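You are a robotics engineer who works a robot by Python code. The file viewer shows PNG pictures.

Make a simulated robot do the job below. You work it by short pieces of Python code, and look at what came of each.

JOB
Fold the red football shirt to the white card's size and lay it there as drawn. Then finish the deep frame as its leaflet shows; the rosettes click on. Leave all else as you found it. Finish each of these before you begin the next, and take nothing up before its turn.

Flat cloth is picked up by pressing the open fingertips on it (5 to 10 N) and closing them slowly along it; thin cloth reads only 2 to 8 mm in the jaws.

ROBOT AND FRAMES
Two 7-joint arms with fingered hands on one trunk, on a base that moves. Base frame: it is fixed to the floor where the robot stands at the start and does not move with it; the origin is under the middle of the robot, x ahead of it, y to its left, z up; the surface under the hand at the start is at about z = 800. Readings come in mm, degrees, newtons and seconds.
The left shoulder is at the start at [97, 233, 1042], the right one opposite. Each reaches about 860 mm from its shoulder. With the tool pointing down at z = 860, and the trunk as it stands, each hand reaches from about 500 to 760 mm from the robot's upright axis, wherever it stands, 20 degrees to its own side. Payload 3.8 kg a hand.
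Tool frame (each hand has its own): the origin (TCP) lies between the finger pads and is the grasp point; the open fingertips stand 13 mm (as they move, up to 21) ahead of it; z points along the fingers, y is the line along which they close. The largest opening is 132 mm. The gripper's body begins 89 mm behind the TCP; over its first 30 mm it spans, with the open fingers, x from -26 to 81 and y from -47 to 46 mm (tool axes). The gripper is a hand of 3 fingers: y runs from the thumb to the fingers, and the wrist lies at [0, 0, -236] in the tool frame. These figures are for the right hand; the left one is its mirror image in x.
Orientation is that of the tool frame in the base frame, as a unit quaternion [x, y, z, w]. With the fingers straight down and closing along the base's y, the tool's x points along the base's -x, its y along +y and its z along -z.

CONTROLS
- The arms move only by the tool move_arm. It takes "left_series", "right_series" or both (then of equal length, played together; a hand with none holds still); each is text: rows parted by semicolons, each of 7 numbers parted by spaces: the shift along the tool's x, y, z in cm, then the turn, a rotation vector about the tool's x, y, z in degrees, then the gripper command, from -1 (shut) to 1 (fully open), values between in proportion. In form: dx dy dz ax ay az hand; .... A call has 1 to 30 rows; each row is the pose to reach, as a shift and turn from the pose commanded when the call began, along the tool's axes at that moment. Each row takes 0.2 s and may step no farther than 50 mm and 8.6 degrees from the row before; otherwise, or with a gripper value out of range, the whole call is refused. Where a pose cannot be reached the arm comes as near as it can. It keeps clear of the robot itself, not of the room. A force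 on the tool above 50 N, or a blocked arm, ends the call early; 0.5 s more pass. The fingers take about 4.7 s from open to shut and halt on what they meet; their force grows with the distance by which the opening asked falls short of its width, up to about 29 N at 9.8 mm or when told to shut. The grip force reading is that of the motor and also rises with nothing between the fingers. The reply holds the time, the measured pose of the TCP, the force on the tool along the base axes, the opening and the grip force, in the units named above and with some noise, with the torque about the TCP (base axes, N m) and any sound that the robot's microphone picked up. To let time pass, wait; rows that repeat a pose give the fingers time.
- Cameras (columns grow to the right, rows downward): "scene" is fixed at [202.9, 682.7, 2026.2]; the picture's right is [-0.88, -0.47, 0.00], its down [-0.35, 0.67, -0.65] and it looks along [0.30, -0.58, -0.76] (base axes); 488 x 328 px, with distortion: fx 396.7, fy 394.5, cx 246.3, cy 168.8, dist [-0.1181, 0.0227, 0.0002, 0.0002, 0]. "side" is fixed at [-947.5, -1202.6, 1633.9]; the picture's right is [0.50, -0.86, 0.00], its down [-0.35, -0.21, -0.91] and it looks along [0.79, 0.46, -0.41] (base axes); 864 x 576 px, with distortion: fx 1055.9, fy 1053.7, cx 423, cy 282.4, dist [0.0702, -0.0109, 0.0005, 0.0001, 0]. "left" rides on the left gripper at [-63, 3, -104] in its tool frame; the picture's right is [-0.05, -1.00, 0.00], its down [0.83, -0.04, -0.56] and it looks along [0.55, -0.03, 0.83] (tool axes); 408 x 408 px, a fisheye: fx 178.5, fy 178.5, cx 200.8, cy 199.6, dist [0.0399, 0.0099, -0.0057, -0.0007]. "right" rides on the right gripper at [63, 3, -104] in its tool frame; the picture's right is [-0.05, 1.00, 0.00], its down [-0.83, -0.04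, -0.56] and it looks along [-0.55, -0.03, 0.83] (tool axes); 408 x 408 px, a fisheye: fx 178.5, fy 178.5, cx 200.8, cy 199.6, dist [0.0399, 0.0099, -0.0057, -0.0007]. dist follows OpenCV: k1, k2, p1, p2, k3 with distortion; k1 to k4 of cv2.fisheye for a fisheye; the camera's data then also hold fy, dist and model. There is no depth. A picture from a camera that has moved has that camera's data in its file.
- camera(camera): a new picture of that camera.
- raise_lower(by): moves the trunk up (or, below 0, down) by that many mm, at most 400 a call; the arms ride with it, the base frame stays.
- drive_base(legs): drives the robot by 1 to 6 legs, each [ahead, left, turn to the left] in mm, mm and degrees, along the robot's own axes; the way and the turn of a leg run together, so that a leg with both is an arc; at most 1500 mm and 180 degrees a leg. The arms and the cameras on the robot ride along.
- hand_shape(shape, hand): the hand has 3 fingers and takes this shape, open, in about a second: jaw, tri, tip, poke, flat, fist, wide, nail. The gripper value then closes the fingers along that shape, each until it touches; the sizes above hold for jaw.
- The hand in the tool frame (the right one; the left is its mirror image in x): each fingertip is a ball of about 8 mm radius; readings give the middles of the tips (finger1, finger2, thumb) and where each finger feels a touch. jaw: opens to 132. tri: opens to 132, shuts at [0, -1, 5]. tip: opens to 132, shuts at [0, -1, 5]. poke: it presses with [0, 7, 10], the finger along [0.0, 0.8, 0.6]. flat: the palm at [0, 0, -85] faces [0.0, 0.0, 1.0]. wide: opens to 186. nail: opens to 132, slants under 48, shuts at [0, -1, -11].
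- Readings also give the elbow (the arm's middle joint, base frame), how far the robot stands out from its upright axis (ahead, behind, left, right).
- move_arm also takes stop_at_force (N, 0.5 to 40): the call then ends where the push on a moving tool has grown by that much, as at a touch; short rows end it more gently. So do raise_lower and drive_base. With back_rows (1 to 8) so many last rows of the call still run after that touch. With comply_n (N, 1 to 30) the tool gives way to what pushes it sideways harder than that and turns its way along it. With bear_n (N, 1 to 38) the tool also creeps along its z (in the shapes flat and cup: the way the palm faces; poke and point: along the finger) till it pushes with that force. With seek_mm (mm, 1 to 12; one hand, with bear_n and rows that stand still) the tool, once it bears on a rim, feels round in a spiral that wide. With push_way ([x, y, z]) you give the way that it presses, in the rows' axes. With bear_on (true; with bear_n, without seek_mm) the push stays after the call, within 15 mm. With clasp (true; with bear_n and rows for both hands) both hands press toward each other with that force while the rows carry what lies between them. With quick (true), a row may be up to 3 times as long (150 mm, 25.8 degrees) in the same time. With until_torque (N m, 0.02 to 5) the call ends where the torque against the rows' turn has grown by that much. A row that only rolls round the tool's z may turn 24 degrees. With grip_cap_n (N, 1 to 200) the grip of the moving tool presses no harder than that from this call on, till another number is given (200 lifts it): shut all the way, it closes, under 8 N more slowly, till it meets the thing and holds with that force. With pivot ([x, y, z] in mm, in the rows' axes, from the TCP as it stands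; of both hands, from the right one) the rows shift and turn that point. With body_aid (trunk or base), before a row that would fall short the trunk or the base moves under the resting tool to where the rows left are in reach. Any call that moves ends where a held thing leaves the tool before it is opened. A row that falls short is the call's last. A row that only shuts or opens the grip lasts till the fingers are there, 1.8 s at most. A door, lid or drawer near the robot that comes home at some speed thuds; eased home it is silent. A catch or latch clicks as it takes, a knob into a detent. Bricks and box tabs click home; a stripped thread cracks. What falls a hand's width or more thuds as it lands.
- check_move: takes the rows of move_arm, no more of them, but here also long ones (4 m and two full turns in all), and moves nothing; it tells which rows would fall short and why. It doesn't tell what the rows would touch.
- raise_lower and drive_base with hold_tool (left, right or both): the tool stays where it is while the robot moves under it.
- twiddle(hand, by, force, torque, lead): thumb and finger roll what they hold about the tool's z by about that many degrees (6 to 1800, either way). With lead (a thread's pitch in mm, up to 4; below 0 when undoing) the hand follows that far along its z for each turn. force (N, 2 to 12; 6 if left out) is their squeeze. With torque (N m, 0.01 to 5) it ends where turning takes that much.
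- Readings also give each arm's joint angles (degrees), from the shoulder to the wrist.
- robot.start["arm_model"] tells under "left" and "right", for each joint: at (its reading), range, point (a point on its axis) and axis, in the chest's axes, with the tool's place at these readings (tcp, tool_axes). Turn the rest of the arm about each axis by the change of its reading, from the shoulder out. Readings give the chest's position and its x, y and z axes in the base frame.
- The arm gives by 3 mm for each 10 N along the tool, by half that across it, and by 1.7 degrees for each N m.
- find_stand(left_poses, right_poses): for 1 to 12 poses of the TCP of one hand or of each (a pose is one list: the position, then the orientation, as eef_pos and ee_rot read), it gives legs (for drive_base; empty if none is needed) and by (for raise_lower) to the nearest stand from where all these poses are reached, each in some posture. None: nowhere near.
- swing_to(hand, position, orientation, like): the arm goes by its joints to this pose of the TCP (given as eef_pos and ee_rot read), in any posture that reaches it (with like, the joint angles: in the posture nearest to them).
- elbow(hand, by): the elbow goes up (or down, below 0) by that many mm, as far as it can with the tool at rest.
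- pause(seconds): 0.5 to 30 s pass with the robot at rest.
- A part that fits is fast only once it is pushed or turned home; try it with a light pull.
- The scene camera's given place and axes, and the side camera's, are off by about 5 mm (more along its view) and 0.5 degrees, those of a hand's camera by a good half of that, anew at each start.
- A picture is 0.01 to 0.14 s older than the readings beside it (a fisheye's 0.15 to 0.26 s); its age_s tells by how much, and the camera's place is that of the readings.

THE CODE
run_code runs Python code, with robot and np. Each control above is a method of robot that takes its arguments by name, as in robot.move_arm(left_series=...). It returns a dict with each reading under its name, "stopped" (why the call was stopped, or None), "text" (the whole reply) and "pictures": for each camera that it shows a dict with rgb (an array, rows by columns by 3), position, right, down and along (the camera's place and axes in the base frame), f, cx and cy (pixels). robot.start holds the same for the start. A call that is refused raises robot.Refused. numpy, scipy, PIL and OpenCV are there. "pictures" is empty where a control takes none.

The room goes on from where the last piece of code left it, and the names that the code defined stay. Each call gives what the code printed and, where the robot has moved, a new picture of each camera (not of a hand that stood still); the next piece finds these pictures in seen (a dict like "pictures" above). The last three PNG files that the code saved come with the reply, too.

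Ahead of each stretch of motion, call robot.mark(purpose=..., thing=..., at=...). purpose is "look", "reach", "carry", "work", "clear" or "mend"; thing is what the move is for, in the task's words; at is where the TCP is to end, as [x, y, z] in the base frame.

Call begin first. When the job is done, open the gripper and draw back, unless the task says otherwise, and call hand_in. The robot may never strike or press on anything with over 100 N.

Request:
begin()

```text
The code runs in /workdir/runs/start0.
time_s: 0.0
left_eef_pos: [436.7, -50.6, 972.3]
left_ee_rot: [-0.001, 1.0, -0.002, 0.004]
left_ft_force: [0.0, 0.0, 0.0]
left_ft_torque: [0.0, 0.0, 0.0]
left_grip_width: 132.0
left_grasp_force: 0.1
left_shape: jaw
left_fingertips: [[-11.3, 74.2, 5.2], [11.5, 73.8, 5.2], [0.3, -74.9, 4.3]]
left_joint angles: [135.9, 36.5, -68.7, 92.6, -71.7, 100.0, -0.9]
left_elbow: [403.0, 241.0, 1147.0]
right_eef_pos: [366.3, -465.0, 973.3]
right_ee_rot: [0.003, 1.0, 0.003, 0.0]
right_ft_force: [0.0, 0.0, 0.0]
right_ft_torque: [0.0, 0.0, 0.0]
right_grip_width: 132.0
right_grasp_force: 0.0
right_shape: jaw
right_fingertips: [[11.4, 74.3, 5.7], [-11.3, 74.5, 5.7], [-0.2, -74.4, 4.3]]
right_joint angles: [-55.4, 99.7, 105.2, 106.1, -69.8, 104.3, 112.7]
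right_elbow: [90.9, -550.1, 1124.9]
trunk travel left (down, up): [-331.0, 151.0]
robot x, y, heading: [-1.0, 3.2, 0.1]
stands out: [520.0, 280.0, 310.0, 620.0]
chest position: [50.0, 0.0, 1030.6]
chest axes: [[0.8613, 0.0, -0.508], [0.0, 1.0, 0.0], [0.508, 0.0, 0.8613]]
at 0 s; pictures: scene, right, left, side
```

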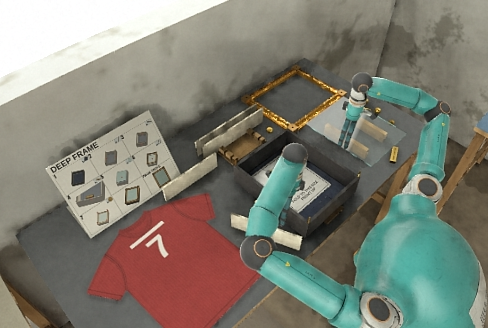

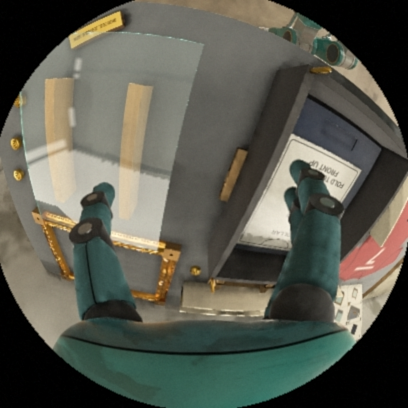

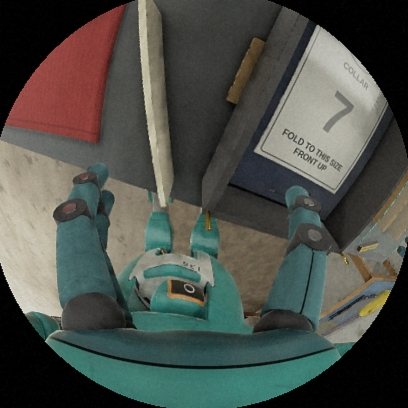

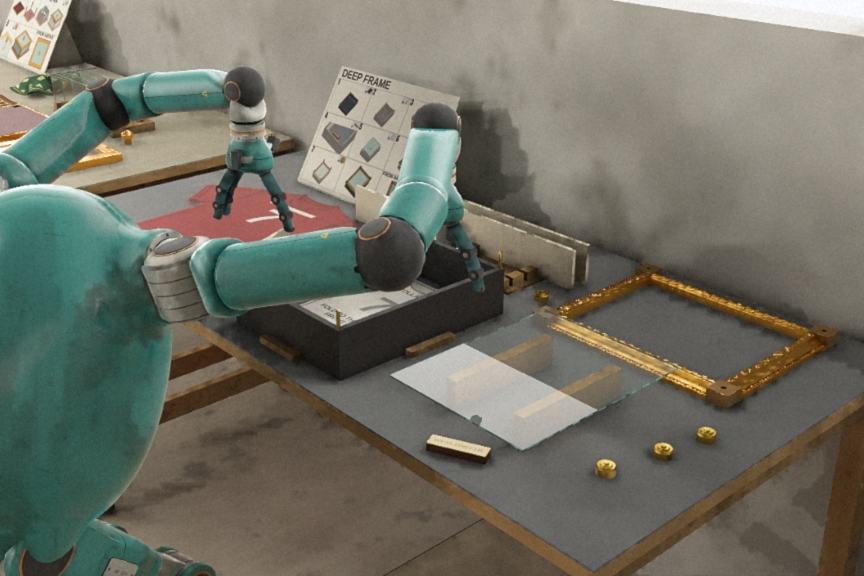

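```python
import numpy as np, cv2, os
from PIL import Image
print(os.getcwd())
print(robot.start.keys())
P=robot.start['pictures']
for k,v in P.items():
    print(k,{a:(b if a!='rgb' else b.shape) for a,b in v.items()})
def crop(img,x0,y0,x1,y1,s,name):
    c=img[y0:y1,x0:x1]
    c=cv2.resize(c,None,fx=s,fy=s,interpolation=cv2.INTER_CUBIC)
    Image.fromarray(c).save(name)
crop(P['scene']['rgb'],30,100,200,250,6,'a.png')
crop(P['side']['rgb'],280,50,480,220,5,'b.png')
crop(P['scene']['rgb'],0,0,488,328,3,'c.png')
print(robot.start['arm_model'])
```

```text
/workdir/runs/start0
dict_keys(['stopped', 'text', 'time_s', 'left_eef_pos', 'left_ee_rot', 'left_ft_force', 'left_ft_torque', 'left_grip_width', 'left_grasp_force', 'left_shape', 'left_fingertips', 'left_joint angles', 'left_elbow', 'right_eef_pos', 'right_ee_rot', 'right_ft_force', 'right_ft_torque', 'right_grip_width', 'right_grasp_force', 'right_shape', 'right_fingertips', 'right_joint angles', 'right_elbow', 'trunk travel left (down, up)', 'robot x, y, heading', 'stands out', 'chest position', 'chest axes', 'pictures', 'arm_model'])
scene {'position': array([ 202.9,  682.7, 2026.2]), 'right': array([-0.8849, -0.4657,  0.    ]), 'down': array([-0.3532,  0.6712, -0.6517]), 'along': array([ 0.3035, -0.5767, -0.7585]), 'f': 396.7, 'cx': 246.3, 'cy': 168.8, 'fy': 394.5, 'dist': array([-0.1181,  0.0227,  0.0002,  0.0002,  0.    ]), 'model': 'radial', 'age_s': 0.074, 'rgb': (328, 488, 3)}
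right {'position': array([ 303.1, -461.9, 1078.2]), 'right': array([0.0558, 0.9985, 0.007 ]), 'down': array([ 0.8304, -0.0503,  0.5549]), 'along': array([ 0.5543, -0.0252, -0.8319]), 'f': 178.5, 'cx': 200.8, 'cy': 199.6, 'fy': 178.5, 'dist': array([ 0.0399,  0.0099, -0.0057, -0.0007]), 'model': 'fisheye', 'age_s': 0.169, 'rgb': (408, 408, 3)}
left {'position': array([ 498.3,  -46.1, 1076.7]), 'right': array([ 0.0545, -0.9985,  0.0038]), 'down': array([-0.8341, -0.0435,  0.55  ]), 'along': array([-0.549 , -0.0332, -0.8352]), 'f': 178.5, 'cx': 200.8, 'cy': 199.6, 'fy': 178.5, 'dist': array([ 0.0399,  0.0099, -0.0057, -0.0007]), 'model': 'fisheye', 'age_s': 0.244, 'rgb': (408, 408, 3)}
side {'position': array([ -947.5, -1202.6,  1633.9]), 'right': array([ 0.5024, -0.8646,  0.    ]), 'down': array([-0.3545, -0.206 , -0.9121]), 'along': array([ 0.7886,  0.4582, -0.41  ]), 'f': 1055.9, 'cx': 423.0, 'cy': 282.4, 'fy': 1053.7, 'dist': array([ 0.0702, -0.0109,  0.0005,  0.0001,  0.    ]), 'model': 'radial', 'age_s': 0.114, 'rgb': (576, 864, 3)}
{'left': {'at': [135.89, 36.51, -68.66, 92.61, -71.65, 99.98, -0.86], 'range': [[-66.0, 170.0], [-23.0, 147.0], [-147.0, 147.0], [2.0, 144.0], [-164.0, 164.0], [-115.0, 115.0], [-172.0, 172.0]], 'point': [[20.0, 173.9, 0.0], [34.2, 232.5, 33.5], [97.7, 243.8, 105.5], [244.6, 240.9, 279.4], [256.6, 149.3, 316.9], [241.1, -49.9, 349.2], [269.4, -50.0, 302.0]], 'axis': [[0.0, -0.9553, -0.2955], [-0.718, -0.2057, 0.665], [-0.6569, -0.1158, -0.7451], [0.7526, -0.1621, -0.6383], [0.0766, 0.9842, -0.1596], [0.8577, 0.0165, 0.5139], [-0.514, 0.003, 0.8578]], 'slides': [False, False, False, False, False, False, False], 'tcp': [362.6, -50.6, 146.4], 'tool_axes': [[-0.8578, -0.0016, -0.514], [0.0001, 1.0, -0.0034], [0.514, -0.003, -0.8578]]}, 'right':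 {'at': [-55.42, 99.66, 105.2, 106.1, -69.77, 104.33, 112.73], 'range': [[-66.0, 170.0], [-23.0, 147.0], [-147.0, 147.0], [2.0, 144.0], [-164.0, 164.0], [-115.0, 115.0], [-172.0, 172.0]], 'point': [[20.0, -173.9, 0.0], [3.2, -240.3, 8.4], [-7.2, -334.0, 29.9], [-12.6, -549.7, 102.5], [50.8, -541.3, 179.0], [181.1, -466.8, 314.7], [209.1, -466.4, 267.4]], 'axis': [[0.0, -0.9553, 0.2955], [-0.5675, 0.2433, 0.7866], [-0.1078, -0.9691, 0.222], [-0.7617, 0.224, 0.608], [0.6438, 0.3681, 0.6708], [-0.3324, 0.9242, -0.1882], [0.5085, 0.0076, -0.861]], 'slides': [False, False, False, False, False, False, False], 'tcp': [301.3, -465.0, 111.2], 'tool_axes': [[-0.8611, 0.0048, -0.5085], [0.0003, 1.0, 0.0089], [0.5085, 0.0076, -0.861]]}}
at 0 s; pictures: a.png, b.png, c.png
```

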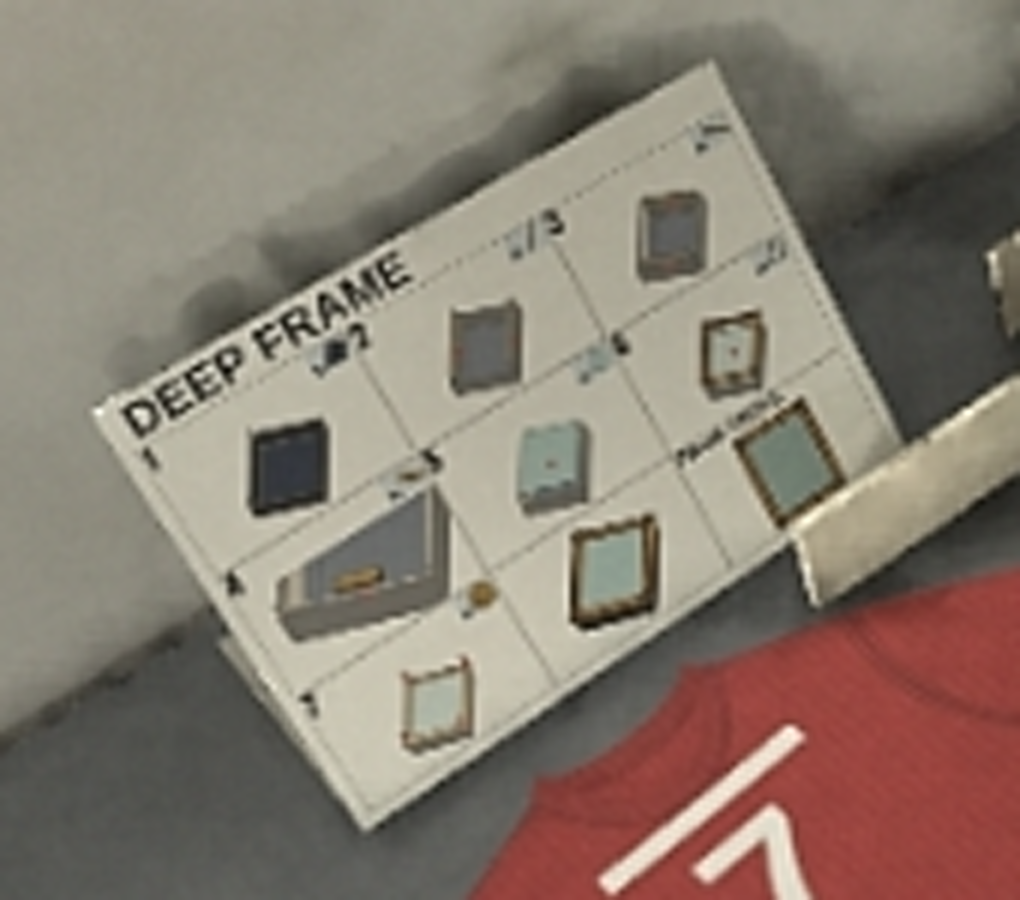

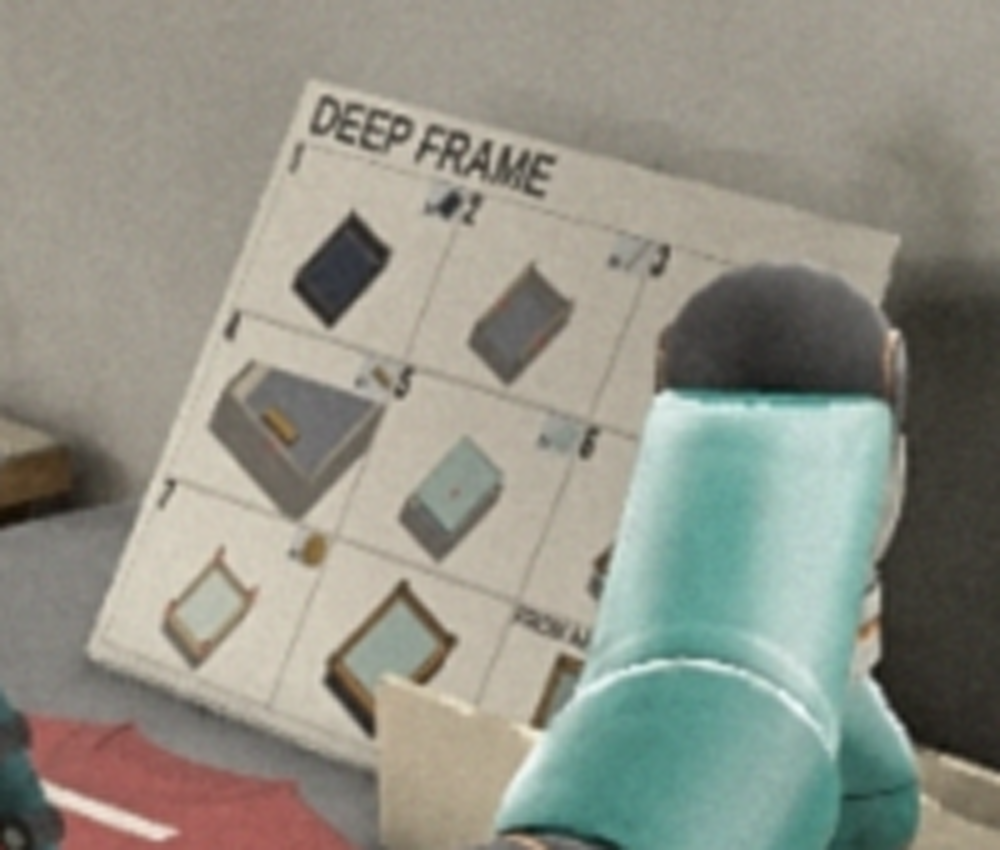

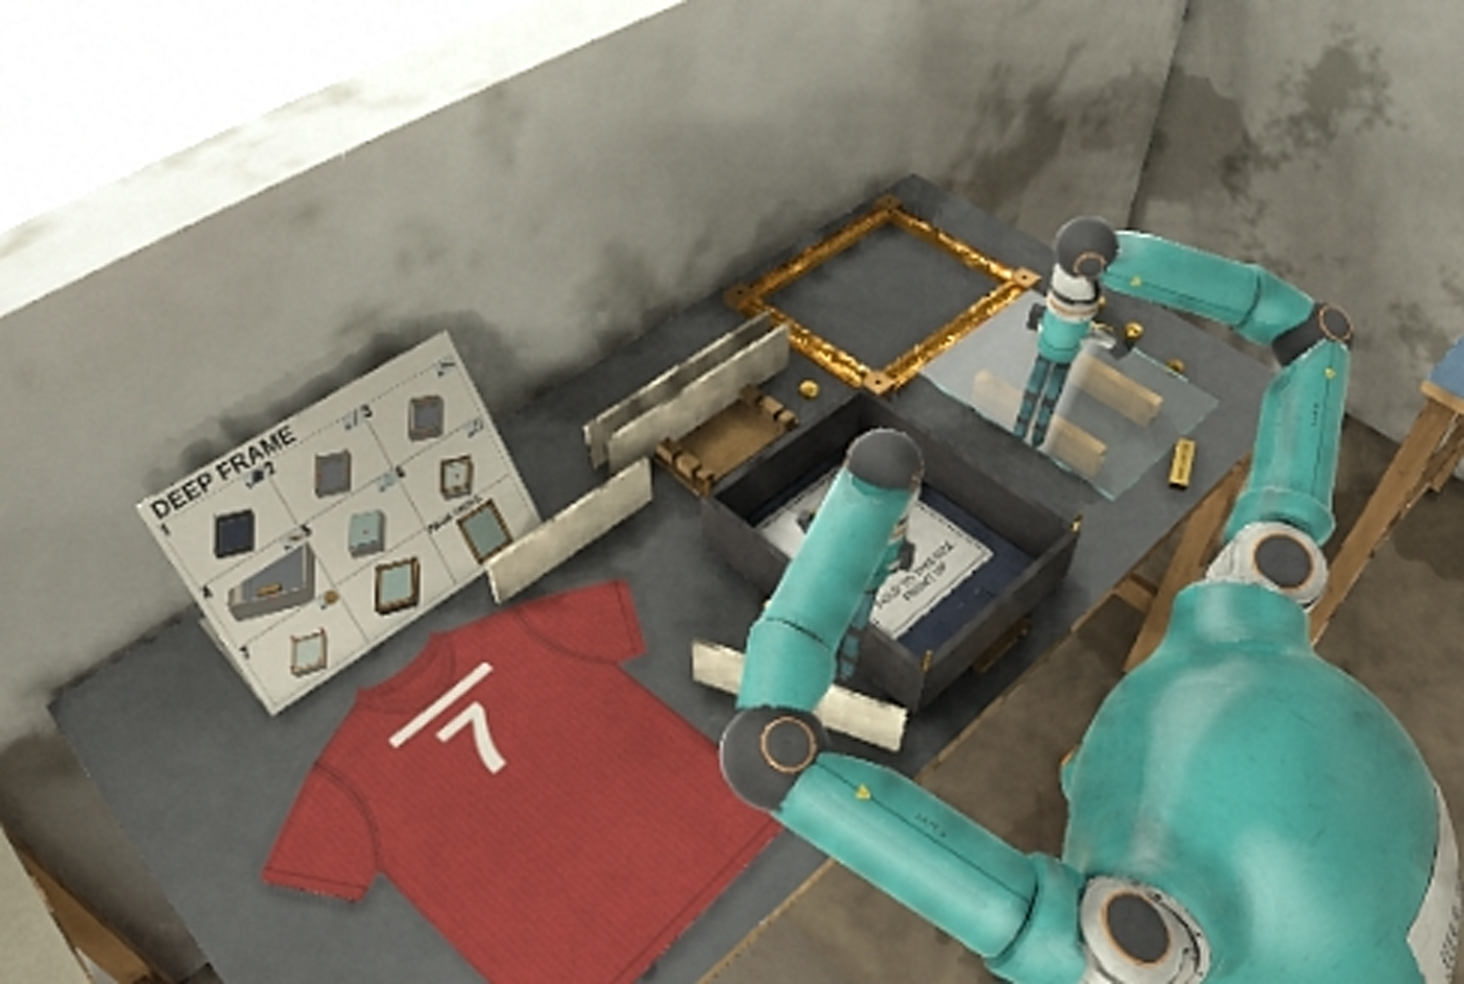

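```python
src='''
import numpy as np, cv2
from PIL import Image, ImageDraw
from scipy.spatial.transform import Rotation as R
def camR(c): return np.array([c['right'],c['down'],c['along']],float)
def proj(c,pts):
    pts=np.asarray(pts,float); sh=pts.shape[:-1]
    q=(pts.reshape(-1,3)-np.asarray(c['position']))@camR(c).T
    d=c['dist']
    if c['model']=='fisheye':
        r=np.hypot(q[:,0],q[:,1]); th=np.arctan2(r,q[:,2])
        thd=th*(1+d[0]*th**2+d[1]*th**4+d[2]*th**6+d[3]*th**8)
        s=thd/np.maximum(r,1e-9); x=q[:,0]*s; y=q[:,1]*s
        bad=th>1.5
    else:
        x0=q[:,0]/q[:,2]; y0=q[:,1]/q[:,2]; r2=x0*x0+y0*y0
        k=1+d[0]*r2+d[1]*r2**2+d[4]*r2**3
        x=x0*k+2*d[2]*x0*y0+d[3]*(r2+2*x0*x0); y=y0*k+d[2]*(r2+2*y0*y0)+2*d[3]*x0*y0
        bad=(q[:,2]<=0)|(r2>1.5)
    u=np.stack([c['f']*x+c['cx'],c['fy']*y+c['cy']],-1); u[bad]=-1000
    return u.reshape(sh+(2,))
def ray(c,uv):
    x=(uv[0]-c['cx'])/c['f']; y=(uv[1]-c['cy'])/c['fy']; d=c['dist']
    if c['model']=='fisheye':
        thd=np.hypot(x,y); th=thd
        for i in range(30): th=thd/(1+d[0]*th**2+d[1]*th**4+d[2]*th**6+d[3]*th**8)
        v=np.array([x/max(thd,1e-9)*np.sin(th),y/max(thd,1e-9)*np.sin(th),np.cos(th)])
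    else:
        x0,y0=x,y
        for i in range(30):
            r2=x0*x0+y0*y0;k=1+d[0]*r2+d[1]*r2**2+d[4]*r2**3
            x0,y0=(x-(2*d[2]*x0*y0+d[3]*(r2+2*x0*x0)))/k,(y-(d[2]*(r2+2*y0*y0)+2*d[3]*x0*y0))/k
        v=np.array([x0,y0,1.])
    v=camR(c).T@v
    return v/np.linalg.norm(v)
def onz(c,uv,z=800):
    v=ray(c,uv);p=np.asarray(c['position'],float); return p+v*(z-p[2])/v[2]
def tri(obs):
    A=np.zeros((3,3));b=np.zeros(3)
    for c,uv in obs:
        v=ray(c,uv);M=np.eye(3)-np.outer(v,v);A+=M;b+=M@np.asarray(c['position'])
    p=np.linalg.solve(A,b)
    res=[np.linalg.norm(np.cross(p-np.asarray(c['position']),ray(c,uv))) for c,uv in obs]
    return p,np.round(res,1)
def crop(img,x0,y0,x1,y1,s,name=None,grid=0,gain=1.0):
    if isinstance(img,dict): img=img['rgb']
    c=img[y0:y1,x0:x1].astype(np.float32)
    c=cv2.resize(c,None,fx=s,fy=s,interpolation=cv2.INTER_CUBIC)
    if gain!=1: c=255*(np.clip(c,0,255)/255)**(1/gain)
    im=Image.fromarray(np.clip(c,0,255).astype(np.uint8))
    if grid:
        d=ImageDraw.Draw(im)
        for x in range((x0//grid+1)*grid,x1,grid):
            X=(x-x0+.5)*s; d.line([(X,0),(X,8)],fill=(0,255,0)); d.text((X+2,8),str(x),fill=(0,255,0))
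            for y in range((y0//grid+1)*grid,y1,grid):
                Y=(y-y0+.5)*s; d.line([(X-2,Y),(X+2,Y)],fill=(0,255,0)); d.line([(X,Y-2),(X,Y+2)],fill=(0,255,0))
        for y in range((y0//grid+1)*grid,y1,grid):
            Y=(y-y0+.5)*s; d.line([(0,Y),(8,Y)],fill=(0,255,0)); d.text((10,Y-5),str(y),fill=(0,255,0))
    if name: im.save(name)
    return im
def top(c,x0,x1,y0,y1,z=800,s=1.0,name=None,grid=50,gain=1.0,marks=None):
    # picture up = +x, picture left = +y
    H=int((x1-x0)*s);W=int((y1-y0)*s)
    xs=x1-(np.arange(H)+.5)/s; ys=y1-(np.arange(W)+.5)/s
    X,Y=np.meshgrid(xs,ys,indexing='ij')
    u=proj(c,np.stack([X,Y,np.full_like(X,z)],-1)).astype(np.float32)
    o=cv2.remap(c['rgb'].astype(np.float32),u[...,0],u[...,1],cv2.INTER_CUBIC)
    o=np.clip(o,0,255)
    if gain!=1: o=255*(o/255)**(1/gain)
    im=Image.fromarray(o.astype(np.uint8))
    d=ImageDraw.Draw(im)
    if grid:
        gx=range(int(np.ceil(x0/grid))*grid,int(x1)+1,grid); gy=range(int(np.ceil(y0/grid))*grid,int(y1)+1,grid)
        for x in gx:
            d.text((2,(x1-x)*s-5),str(x),fill=(0,255,0))
            for y in gy:
                U=(y1-y)*s;V=(x1-x)*s
                d.line([(U-3,V),(U+3,V)],fill=(0,255,0));d.line([(U,V-3),(U,V+3)],fill=(0,255,0))
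        for y in gy: d.text(((y1-y)*s-8,2),str(y),fill=(0,255,0))
    if marks is not None:
        for m in marks:
            U=(y1-m[1])*s;V=(x1-m[0])*s; d.ellipse([U-3,V-3,U+3,V+3],outline=(255,0,255))
    if name: im.save(name)
    return im
def plane(c,o,ex,ey,w,h,s,name=None,gain=1.0):
    o,ex,ey=map(lambda a:np.asarray(a,float),(o,ex,ey))
    U,V=np.meshgrid((np.arange(int(w*s))+.5)/s,(np.arange(int(h*s))+.5)/s)
    u=proj(c,o+U[...,None]*ex+V[...,None]*ey).astype(np.float32)
    im=np.clip(cv2.remap(c['rgb'].astype(np.float32),u[...,0],u[...,1],cv2.INTER_CUBIC),0,255)
    if gain!=1: im=255*(im/255)**(1/gain)
    im=Image.fromarray(im.astype(np.uint8))
    if name: im.save(name)
    return im
def side_by_side(ims,name):
    W=sum(i.width for i in ims);H=max(i.height for i in ims)
    o=Image.new('RGB',(W,H));x=0
    for i in ims: o.paste(i,(x,0));x+=i.width
    o.save(name)
'''
open('lib.py','w').write(src); exec(src)
def snap(cam,n=1):
    acc=None
    for i in range(n):
        r=robot.camera(camera=cam); c=dict(r['pictures'][cam])
        acc=c['rgb'].astype(np.float32) if acc is None else acc+c['rgb']
    c['rgb']=acc/n
    return c
S0={k:snap(k,8) for k in ['scene','side','left','right']}
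r=robot.camera(camera='scene'); print(r['text'])
top(S0['scene'],200,1050,-900,850,800,0.9,'a.png',gain=1.2)
top(S0['side'],200,1050,-900,850,800,0.9,'b.png',gain=1.2)
crop(S0['side'],200,150,864,520,2.3,'c.png',gain=1.3)
```

```text
taken
at 0 s; pictures: a.png, b.png, c.png
```

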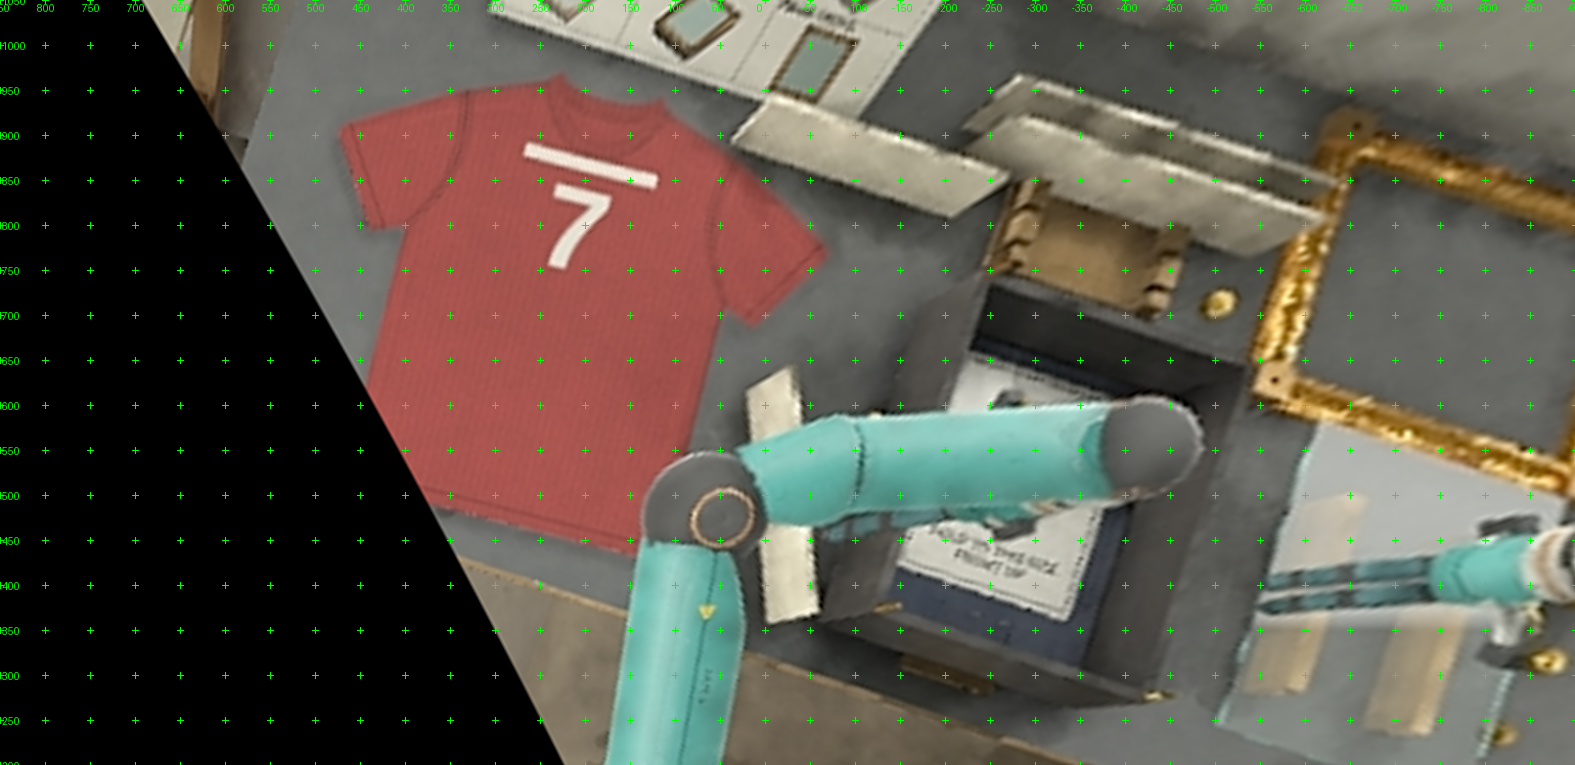

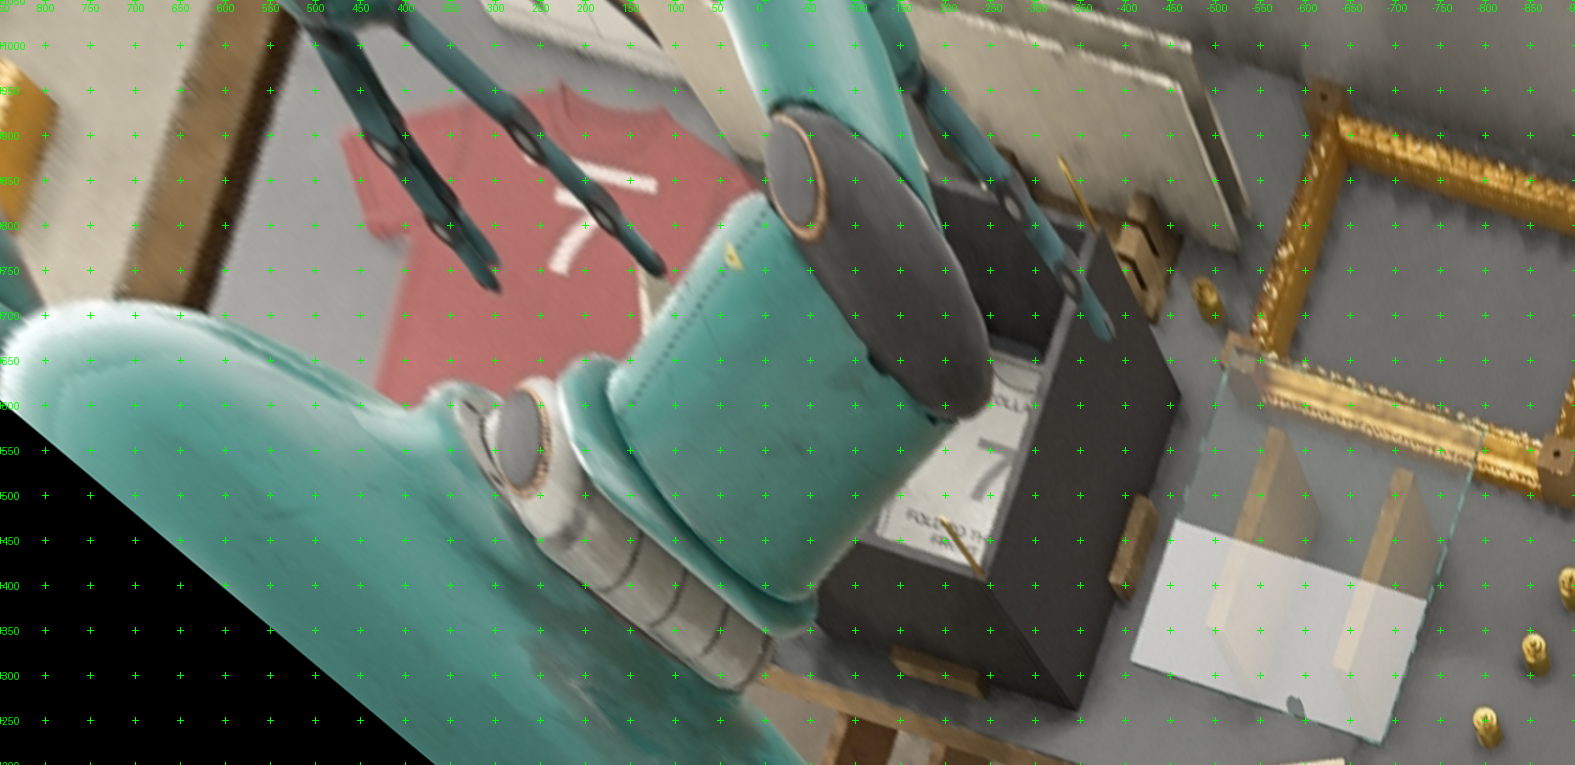

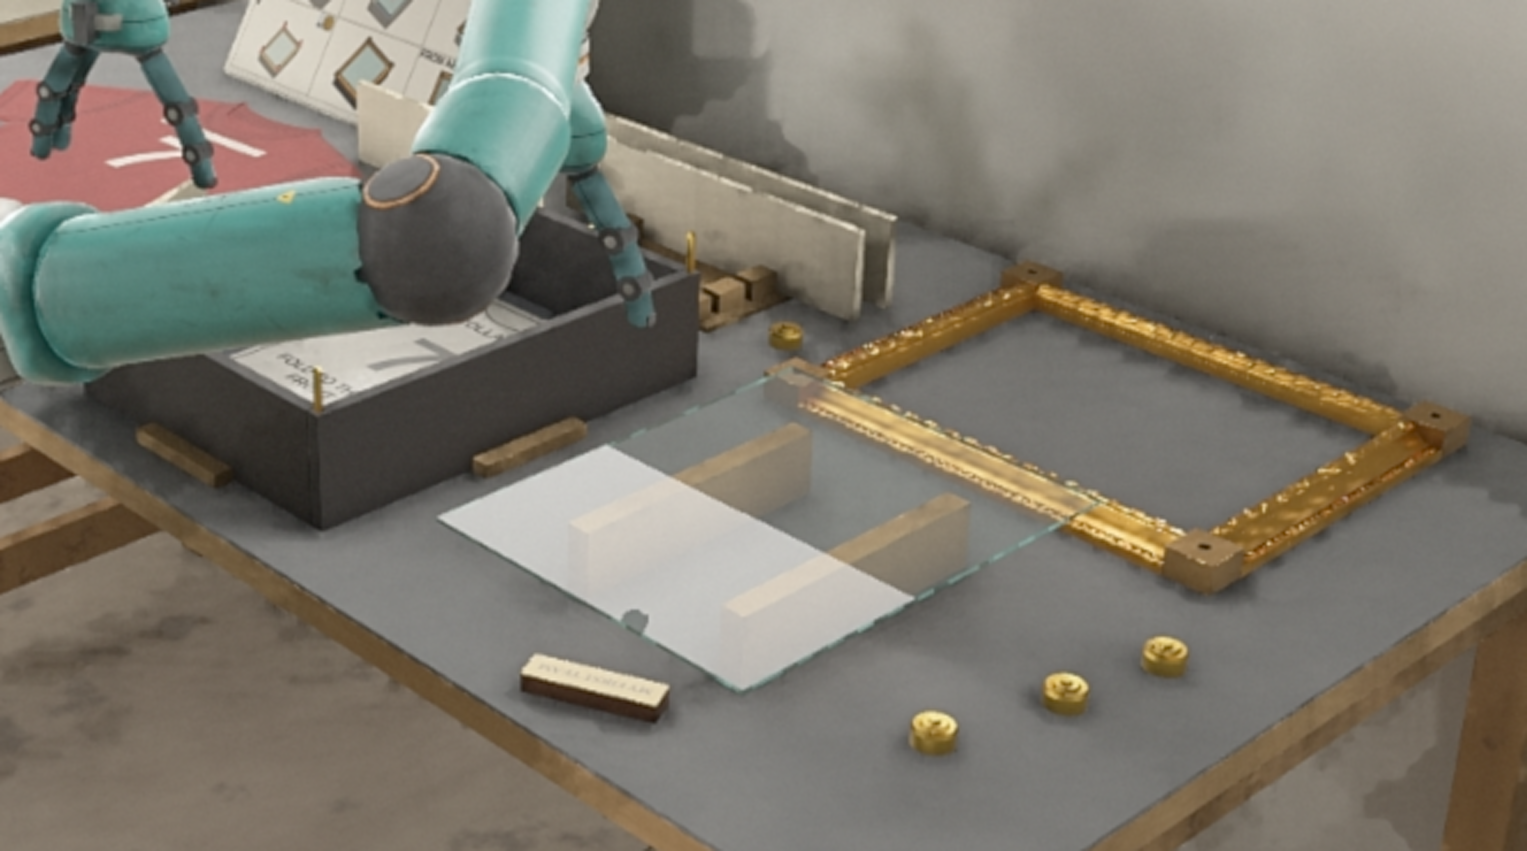

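```python
a=top(S0['left'],300,700,-400,0,812,2,gain=1.2)
b=top(S0['right'],300,700,-400,0,812,2,gain=1.2)
side_by_side([a,b],'a.png')
a=crop(S0['left'],0,0,408,408,2.2,gain=1.3); b=crop(S0['right'],0,0,408,408,2.2,gain=1.3)
side_by_side([a,b],'b.png')
top(S0['scene'],400,1000,-120,520,800,1.8,'c.png',gain=1.2)
```

```text
at 0 s; pictures: a.png, b.png, c.png
```

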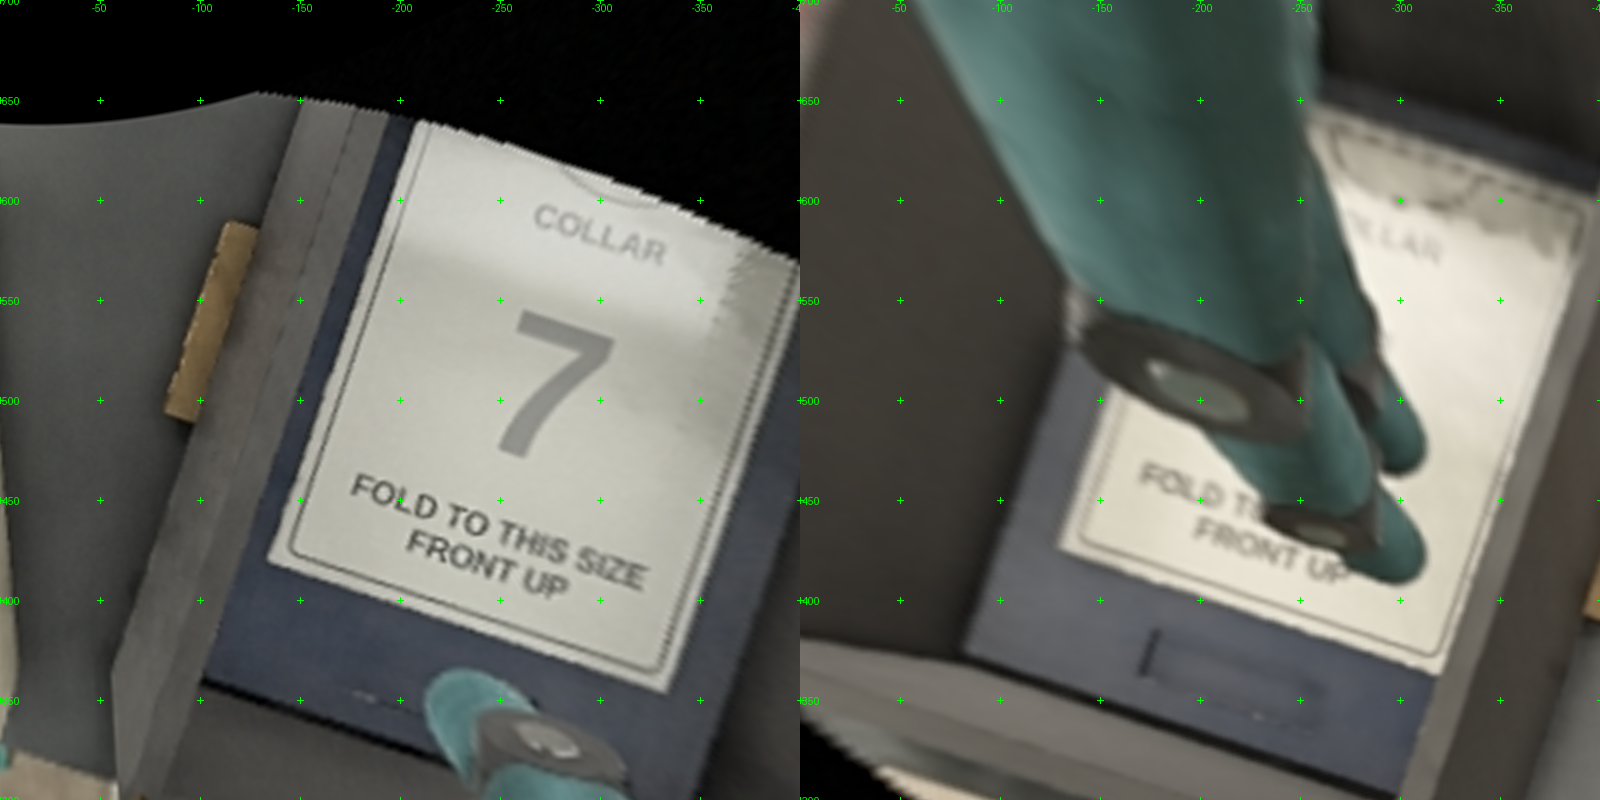

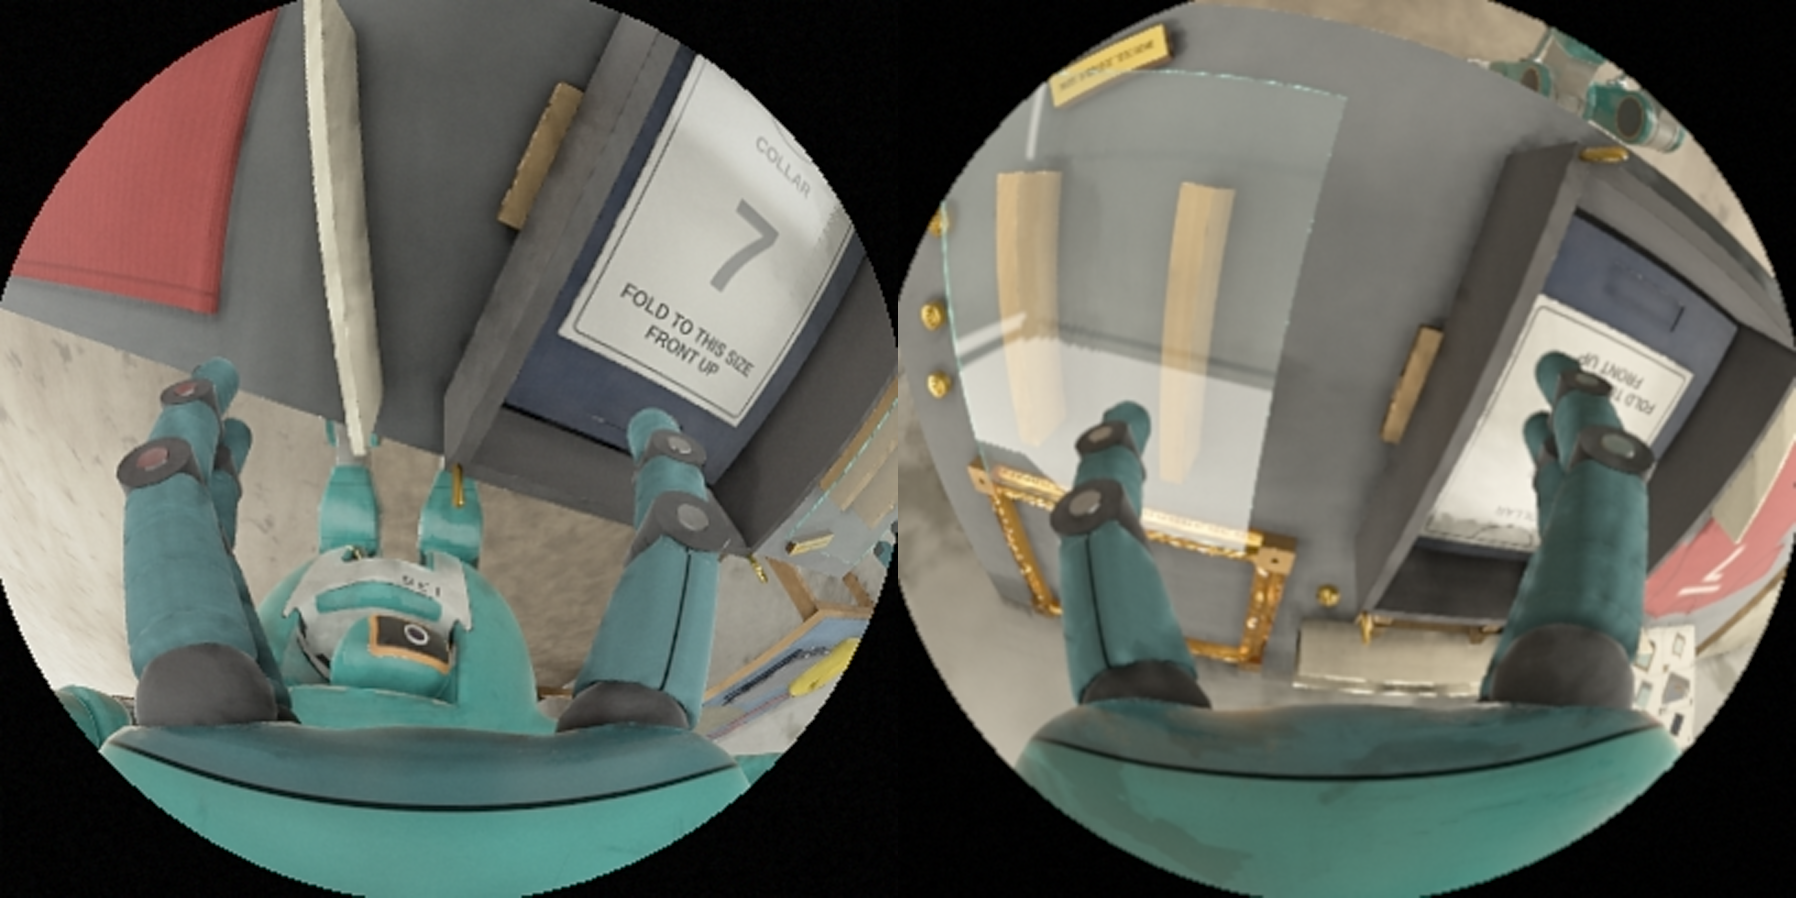

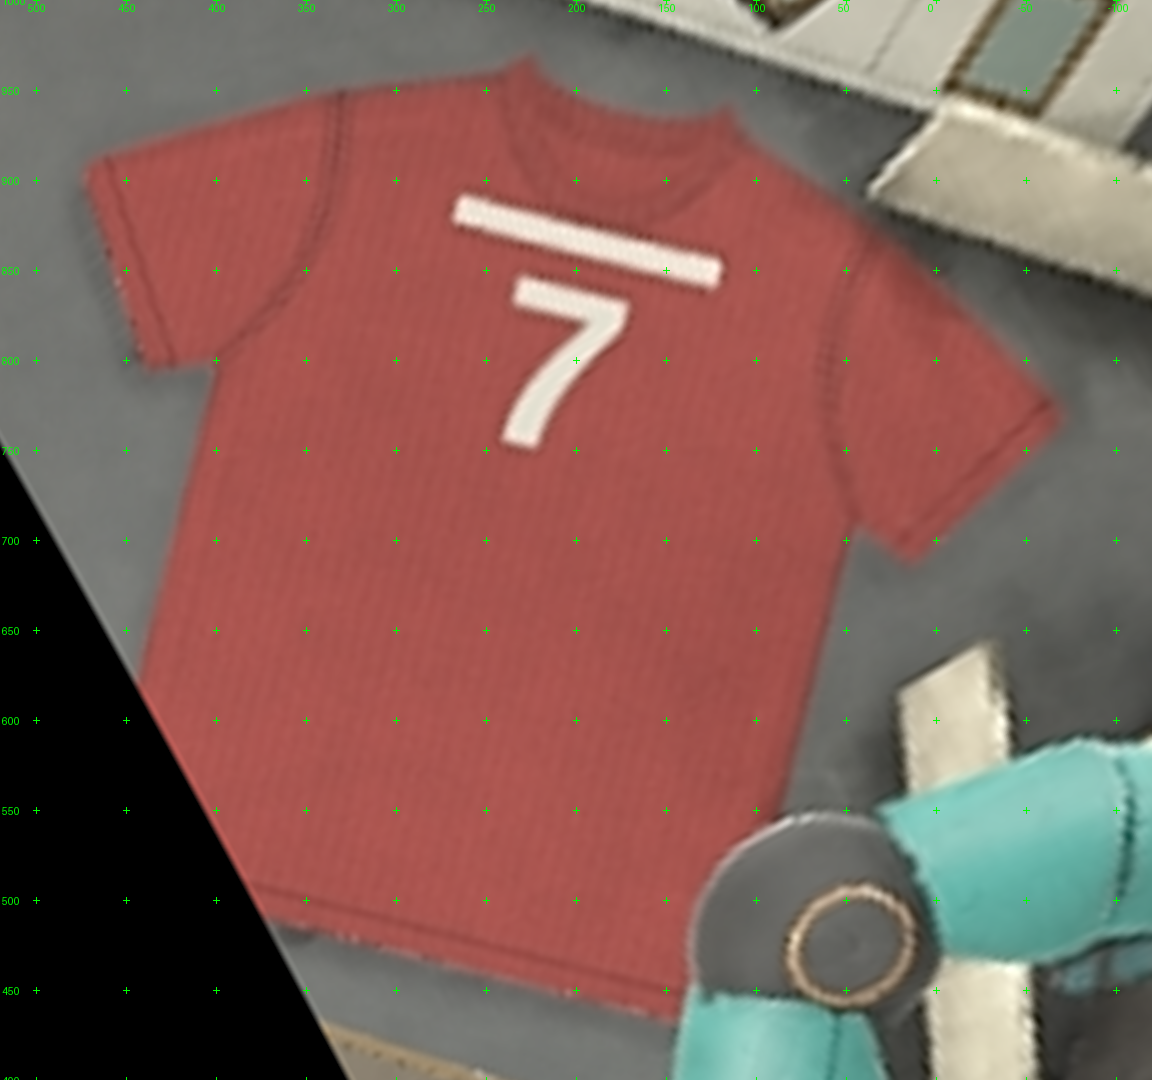

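```python
import time
crop(S0['side'],0,150,300,576,2.4,'a.png',grid=20,gain=1.3)
crop(S0['scene'],200,110,380,270,7,'b.png',grid=10,gain=1.6)
crop(S0['side'],220,220,540,400,5,'c.png',grid=10,gain=1.6)
def quat(yaw,tiltx=0,tilty=0):
    # yaw: direction (deg, base) of the tool's y measured from base +y
    return R.from_euler('z',yaw,degrees=True)*R.from_quat([0,1,0,0])*R.from_euler('xy',[tiltx,tilty],degrees=True)
for x in [800,900,1000,1050,1100]:
    p=[x*np.cos(np.radians(-17.3)),x*np.sin(np.radians(-17.3))+300,805]
    try:
        r=robot.find_stand(left_poses=[p+list(quat(-17).as_quat())]); print(x,r['text'] if r else r)
    except Exception as e: print(x,e)
```

```text
800 legs: [[150.0, 0.0, 0.0], [0.0, 0.0, -15.0]]
by: 0.0
900 legs: [[225.0, 0.0, 0.0], [0.0, 0.0, -30.0]]
by: 100.0
1000 legs: [[300.0, 150.0, 0.0], [0.0, 0.0, -60.0]]
by: 100.0
1050 legs: [[300.0, 150.0, 0.0], [0.0, 0.0, -60.0]]
by: 100.0
1100 legs: [[300.0, 150.0, 0.0], [0.0, 0.0, -60.0]]
by: 100.0
at 0 s; pictures: scene, side, a.png, b.png, c.png
```

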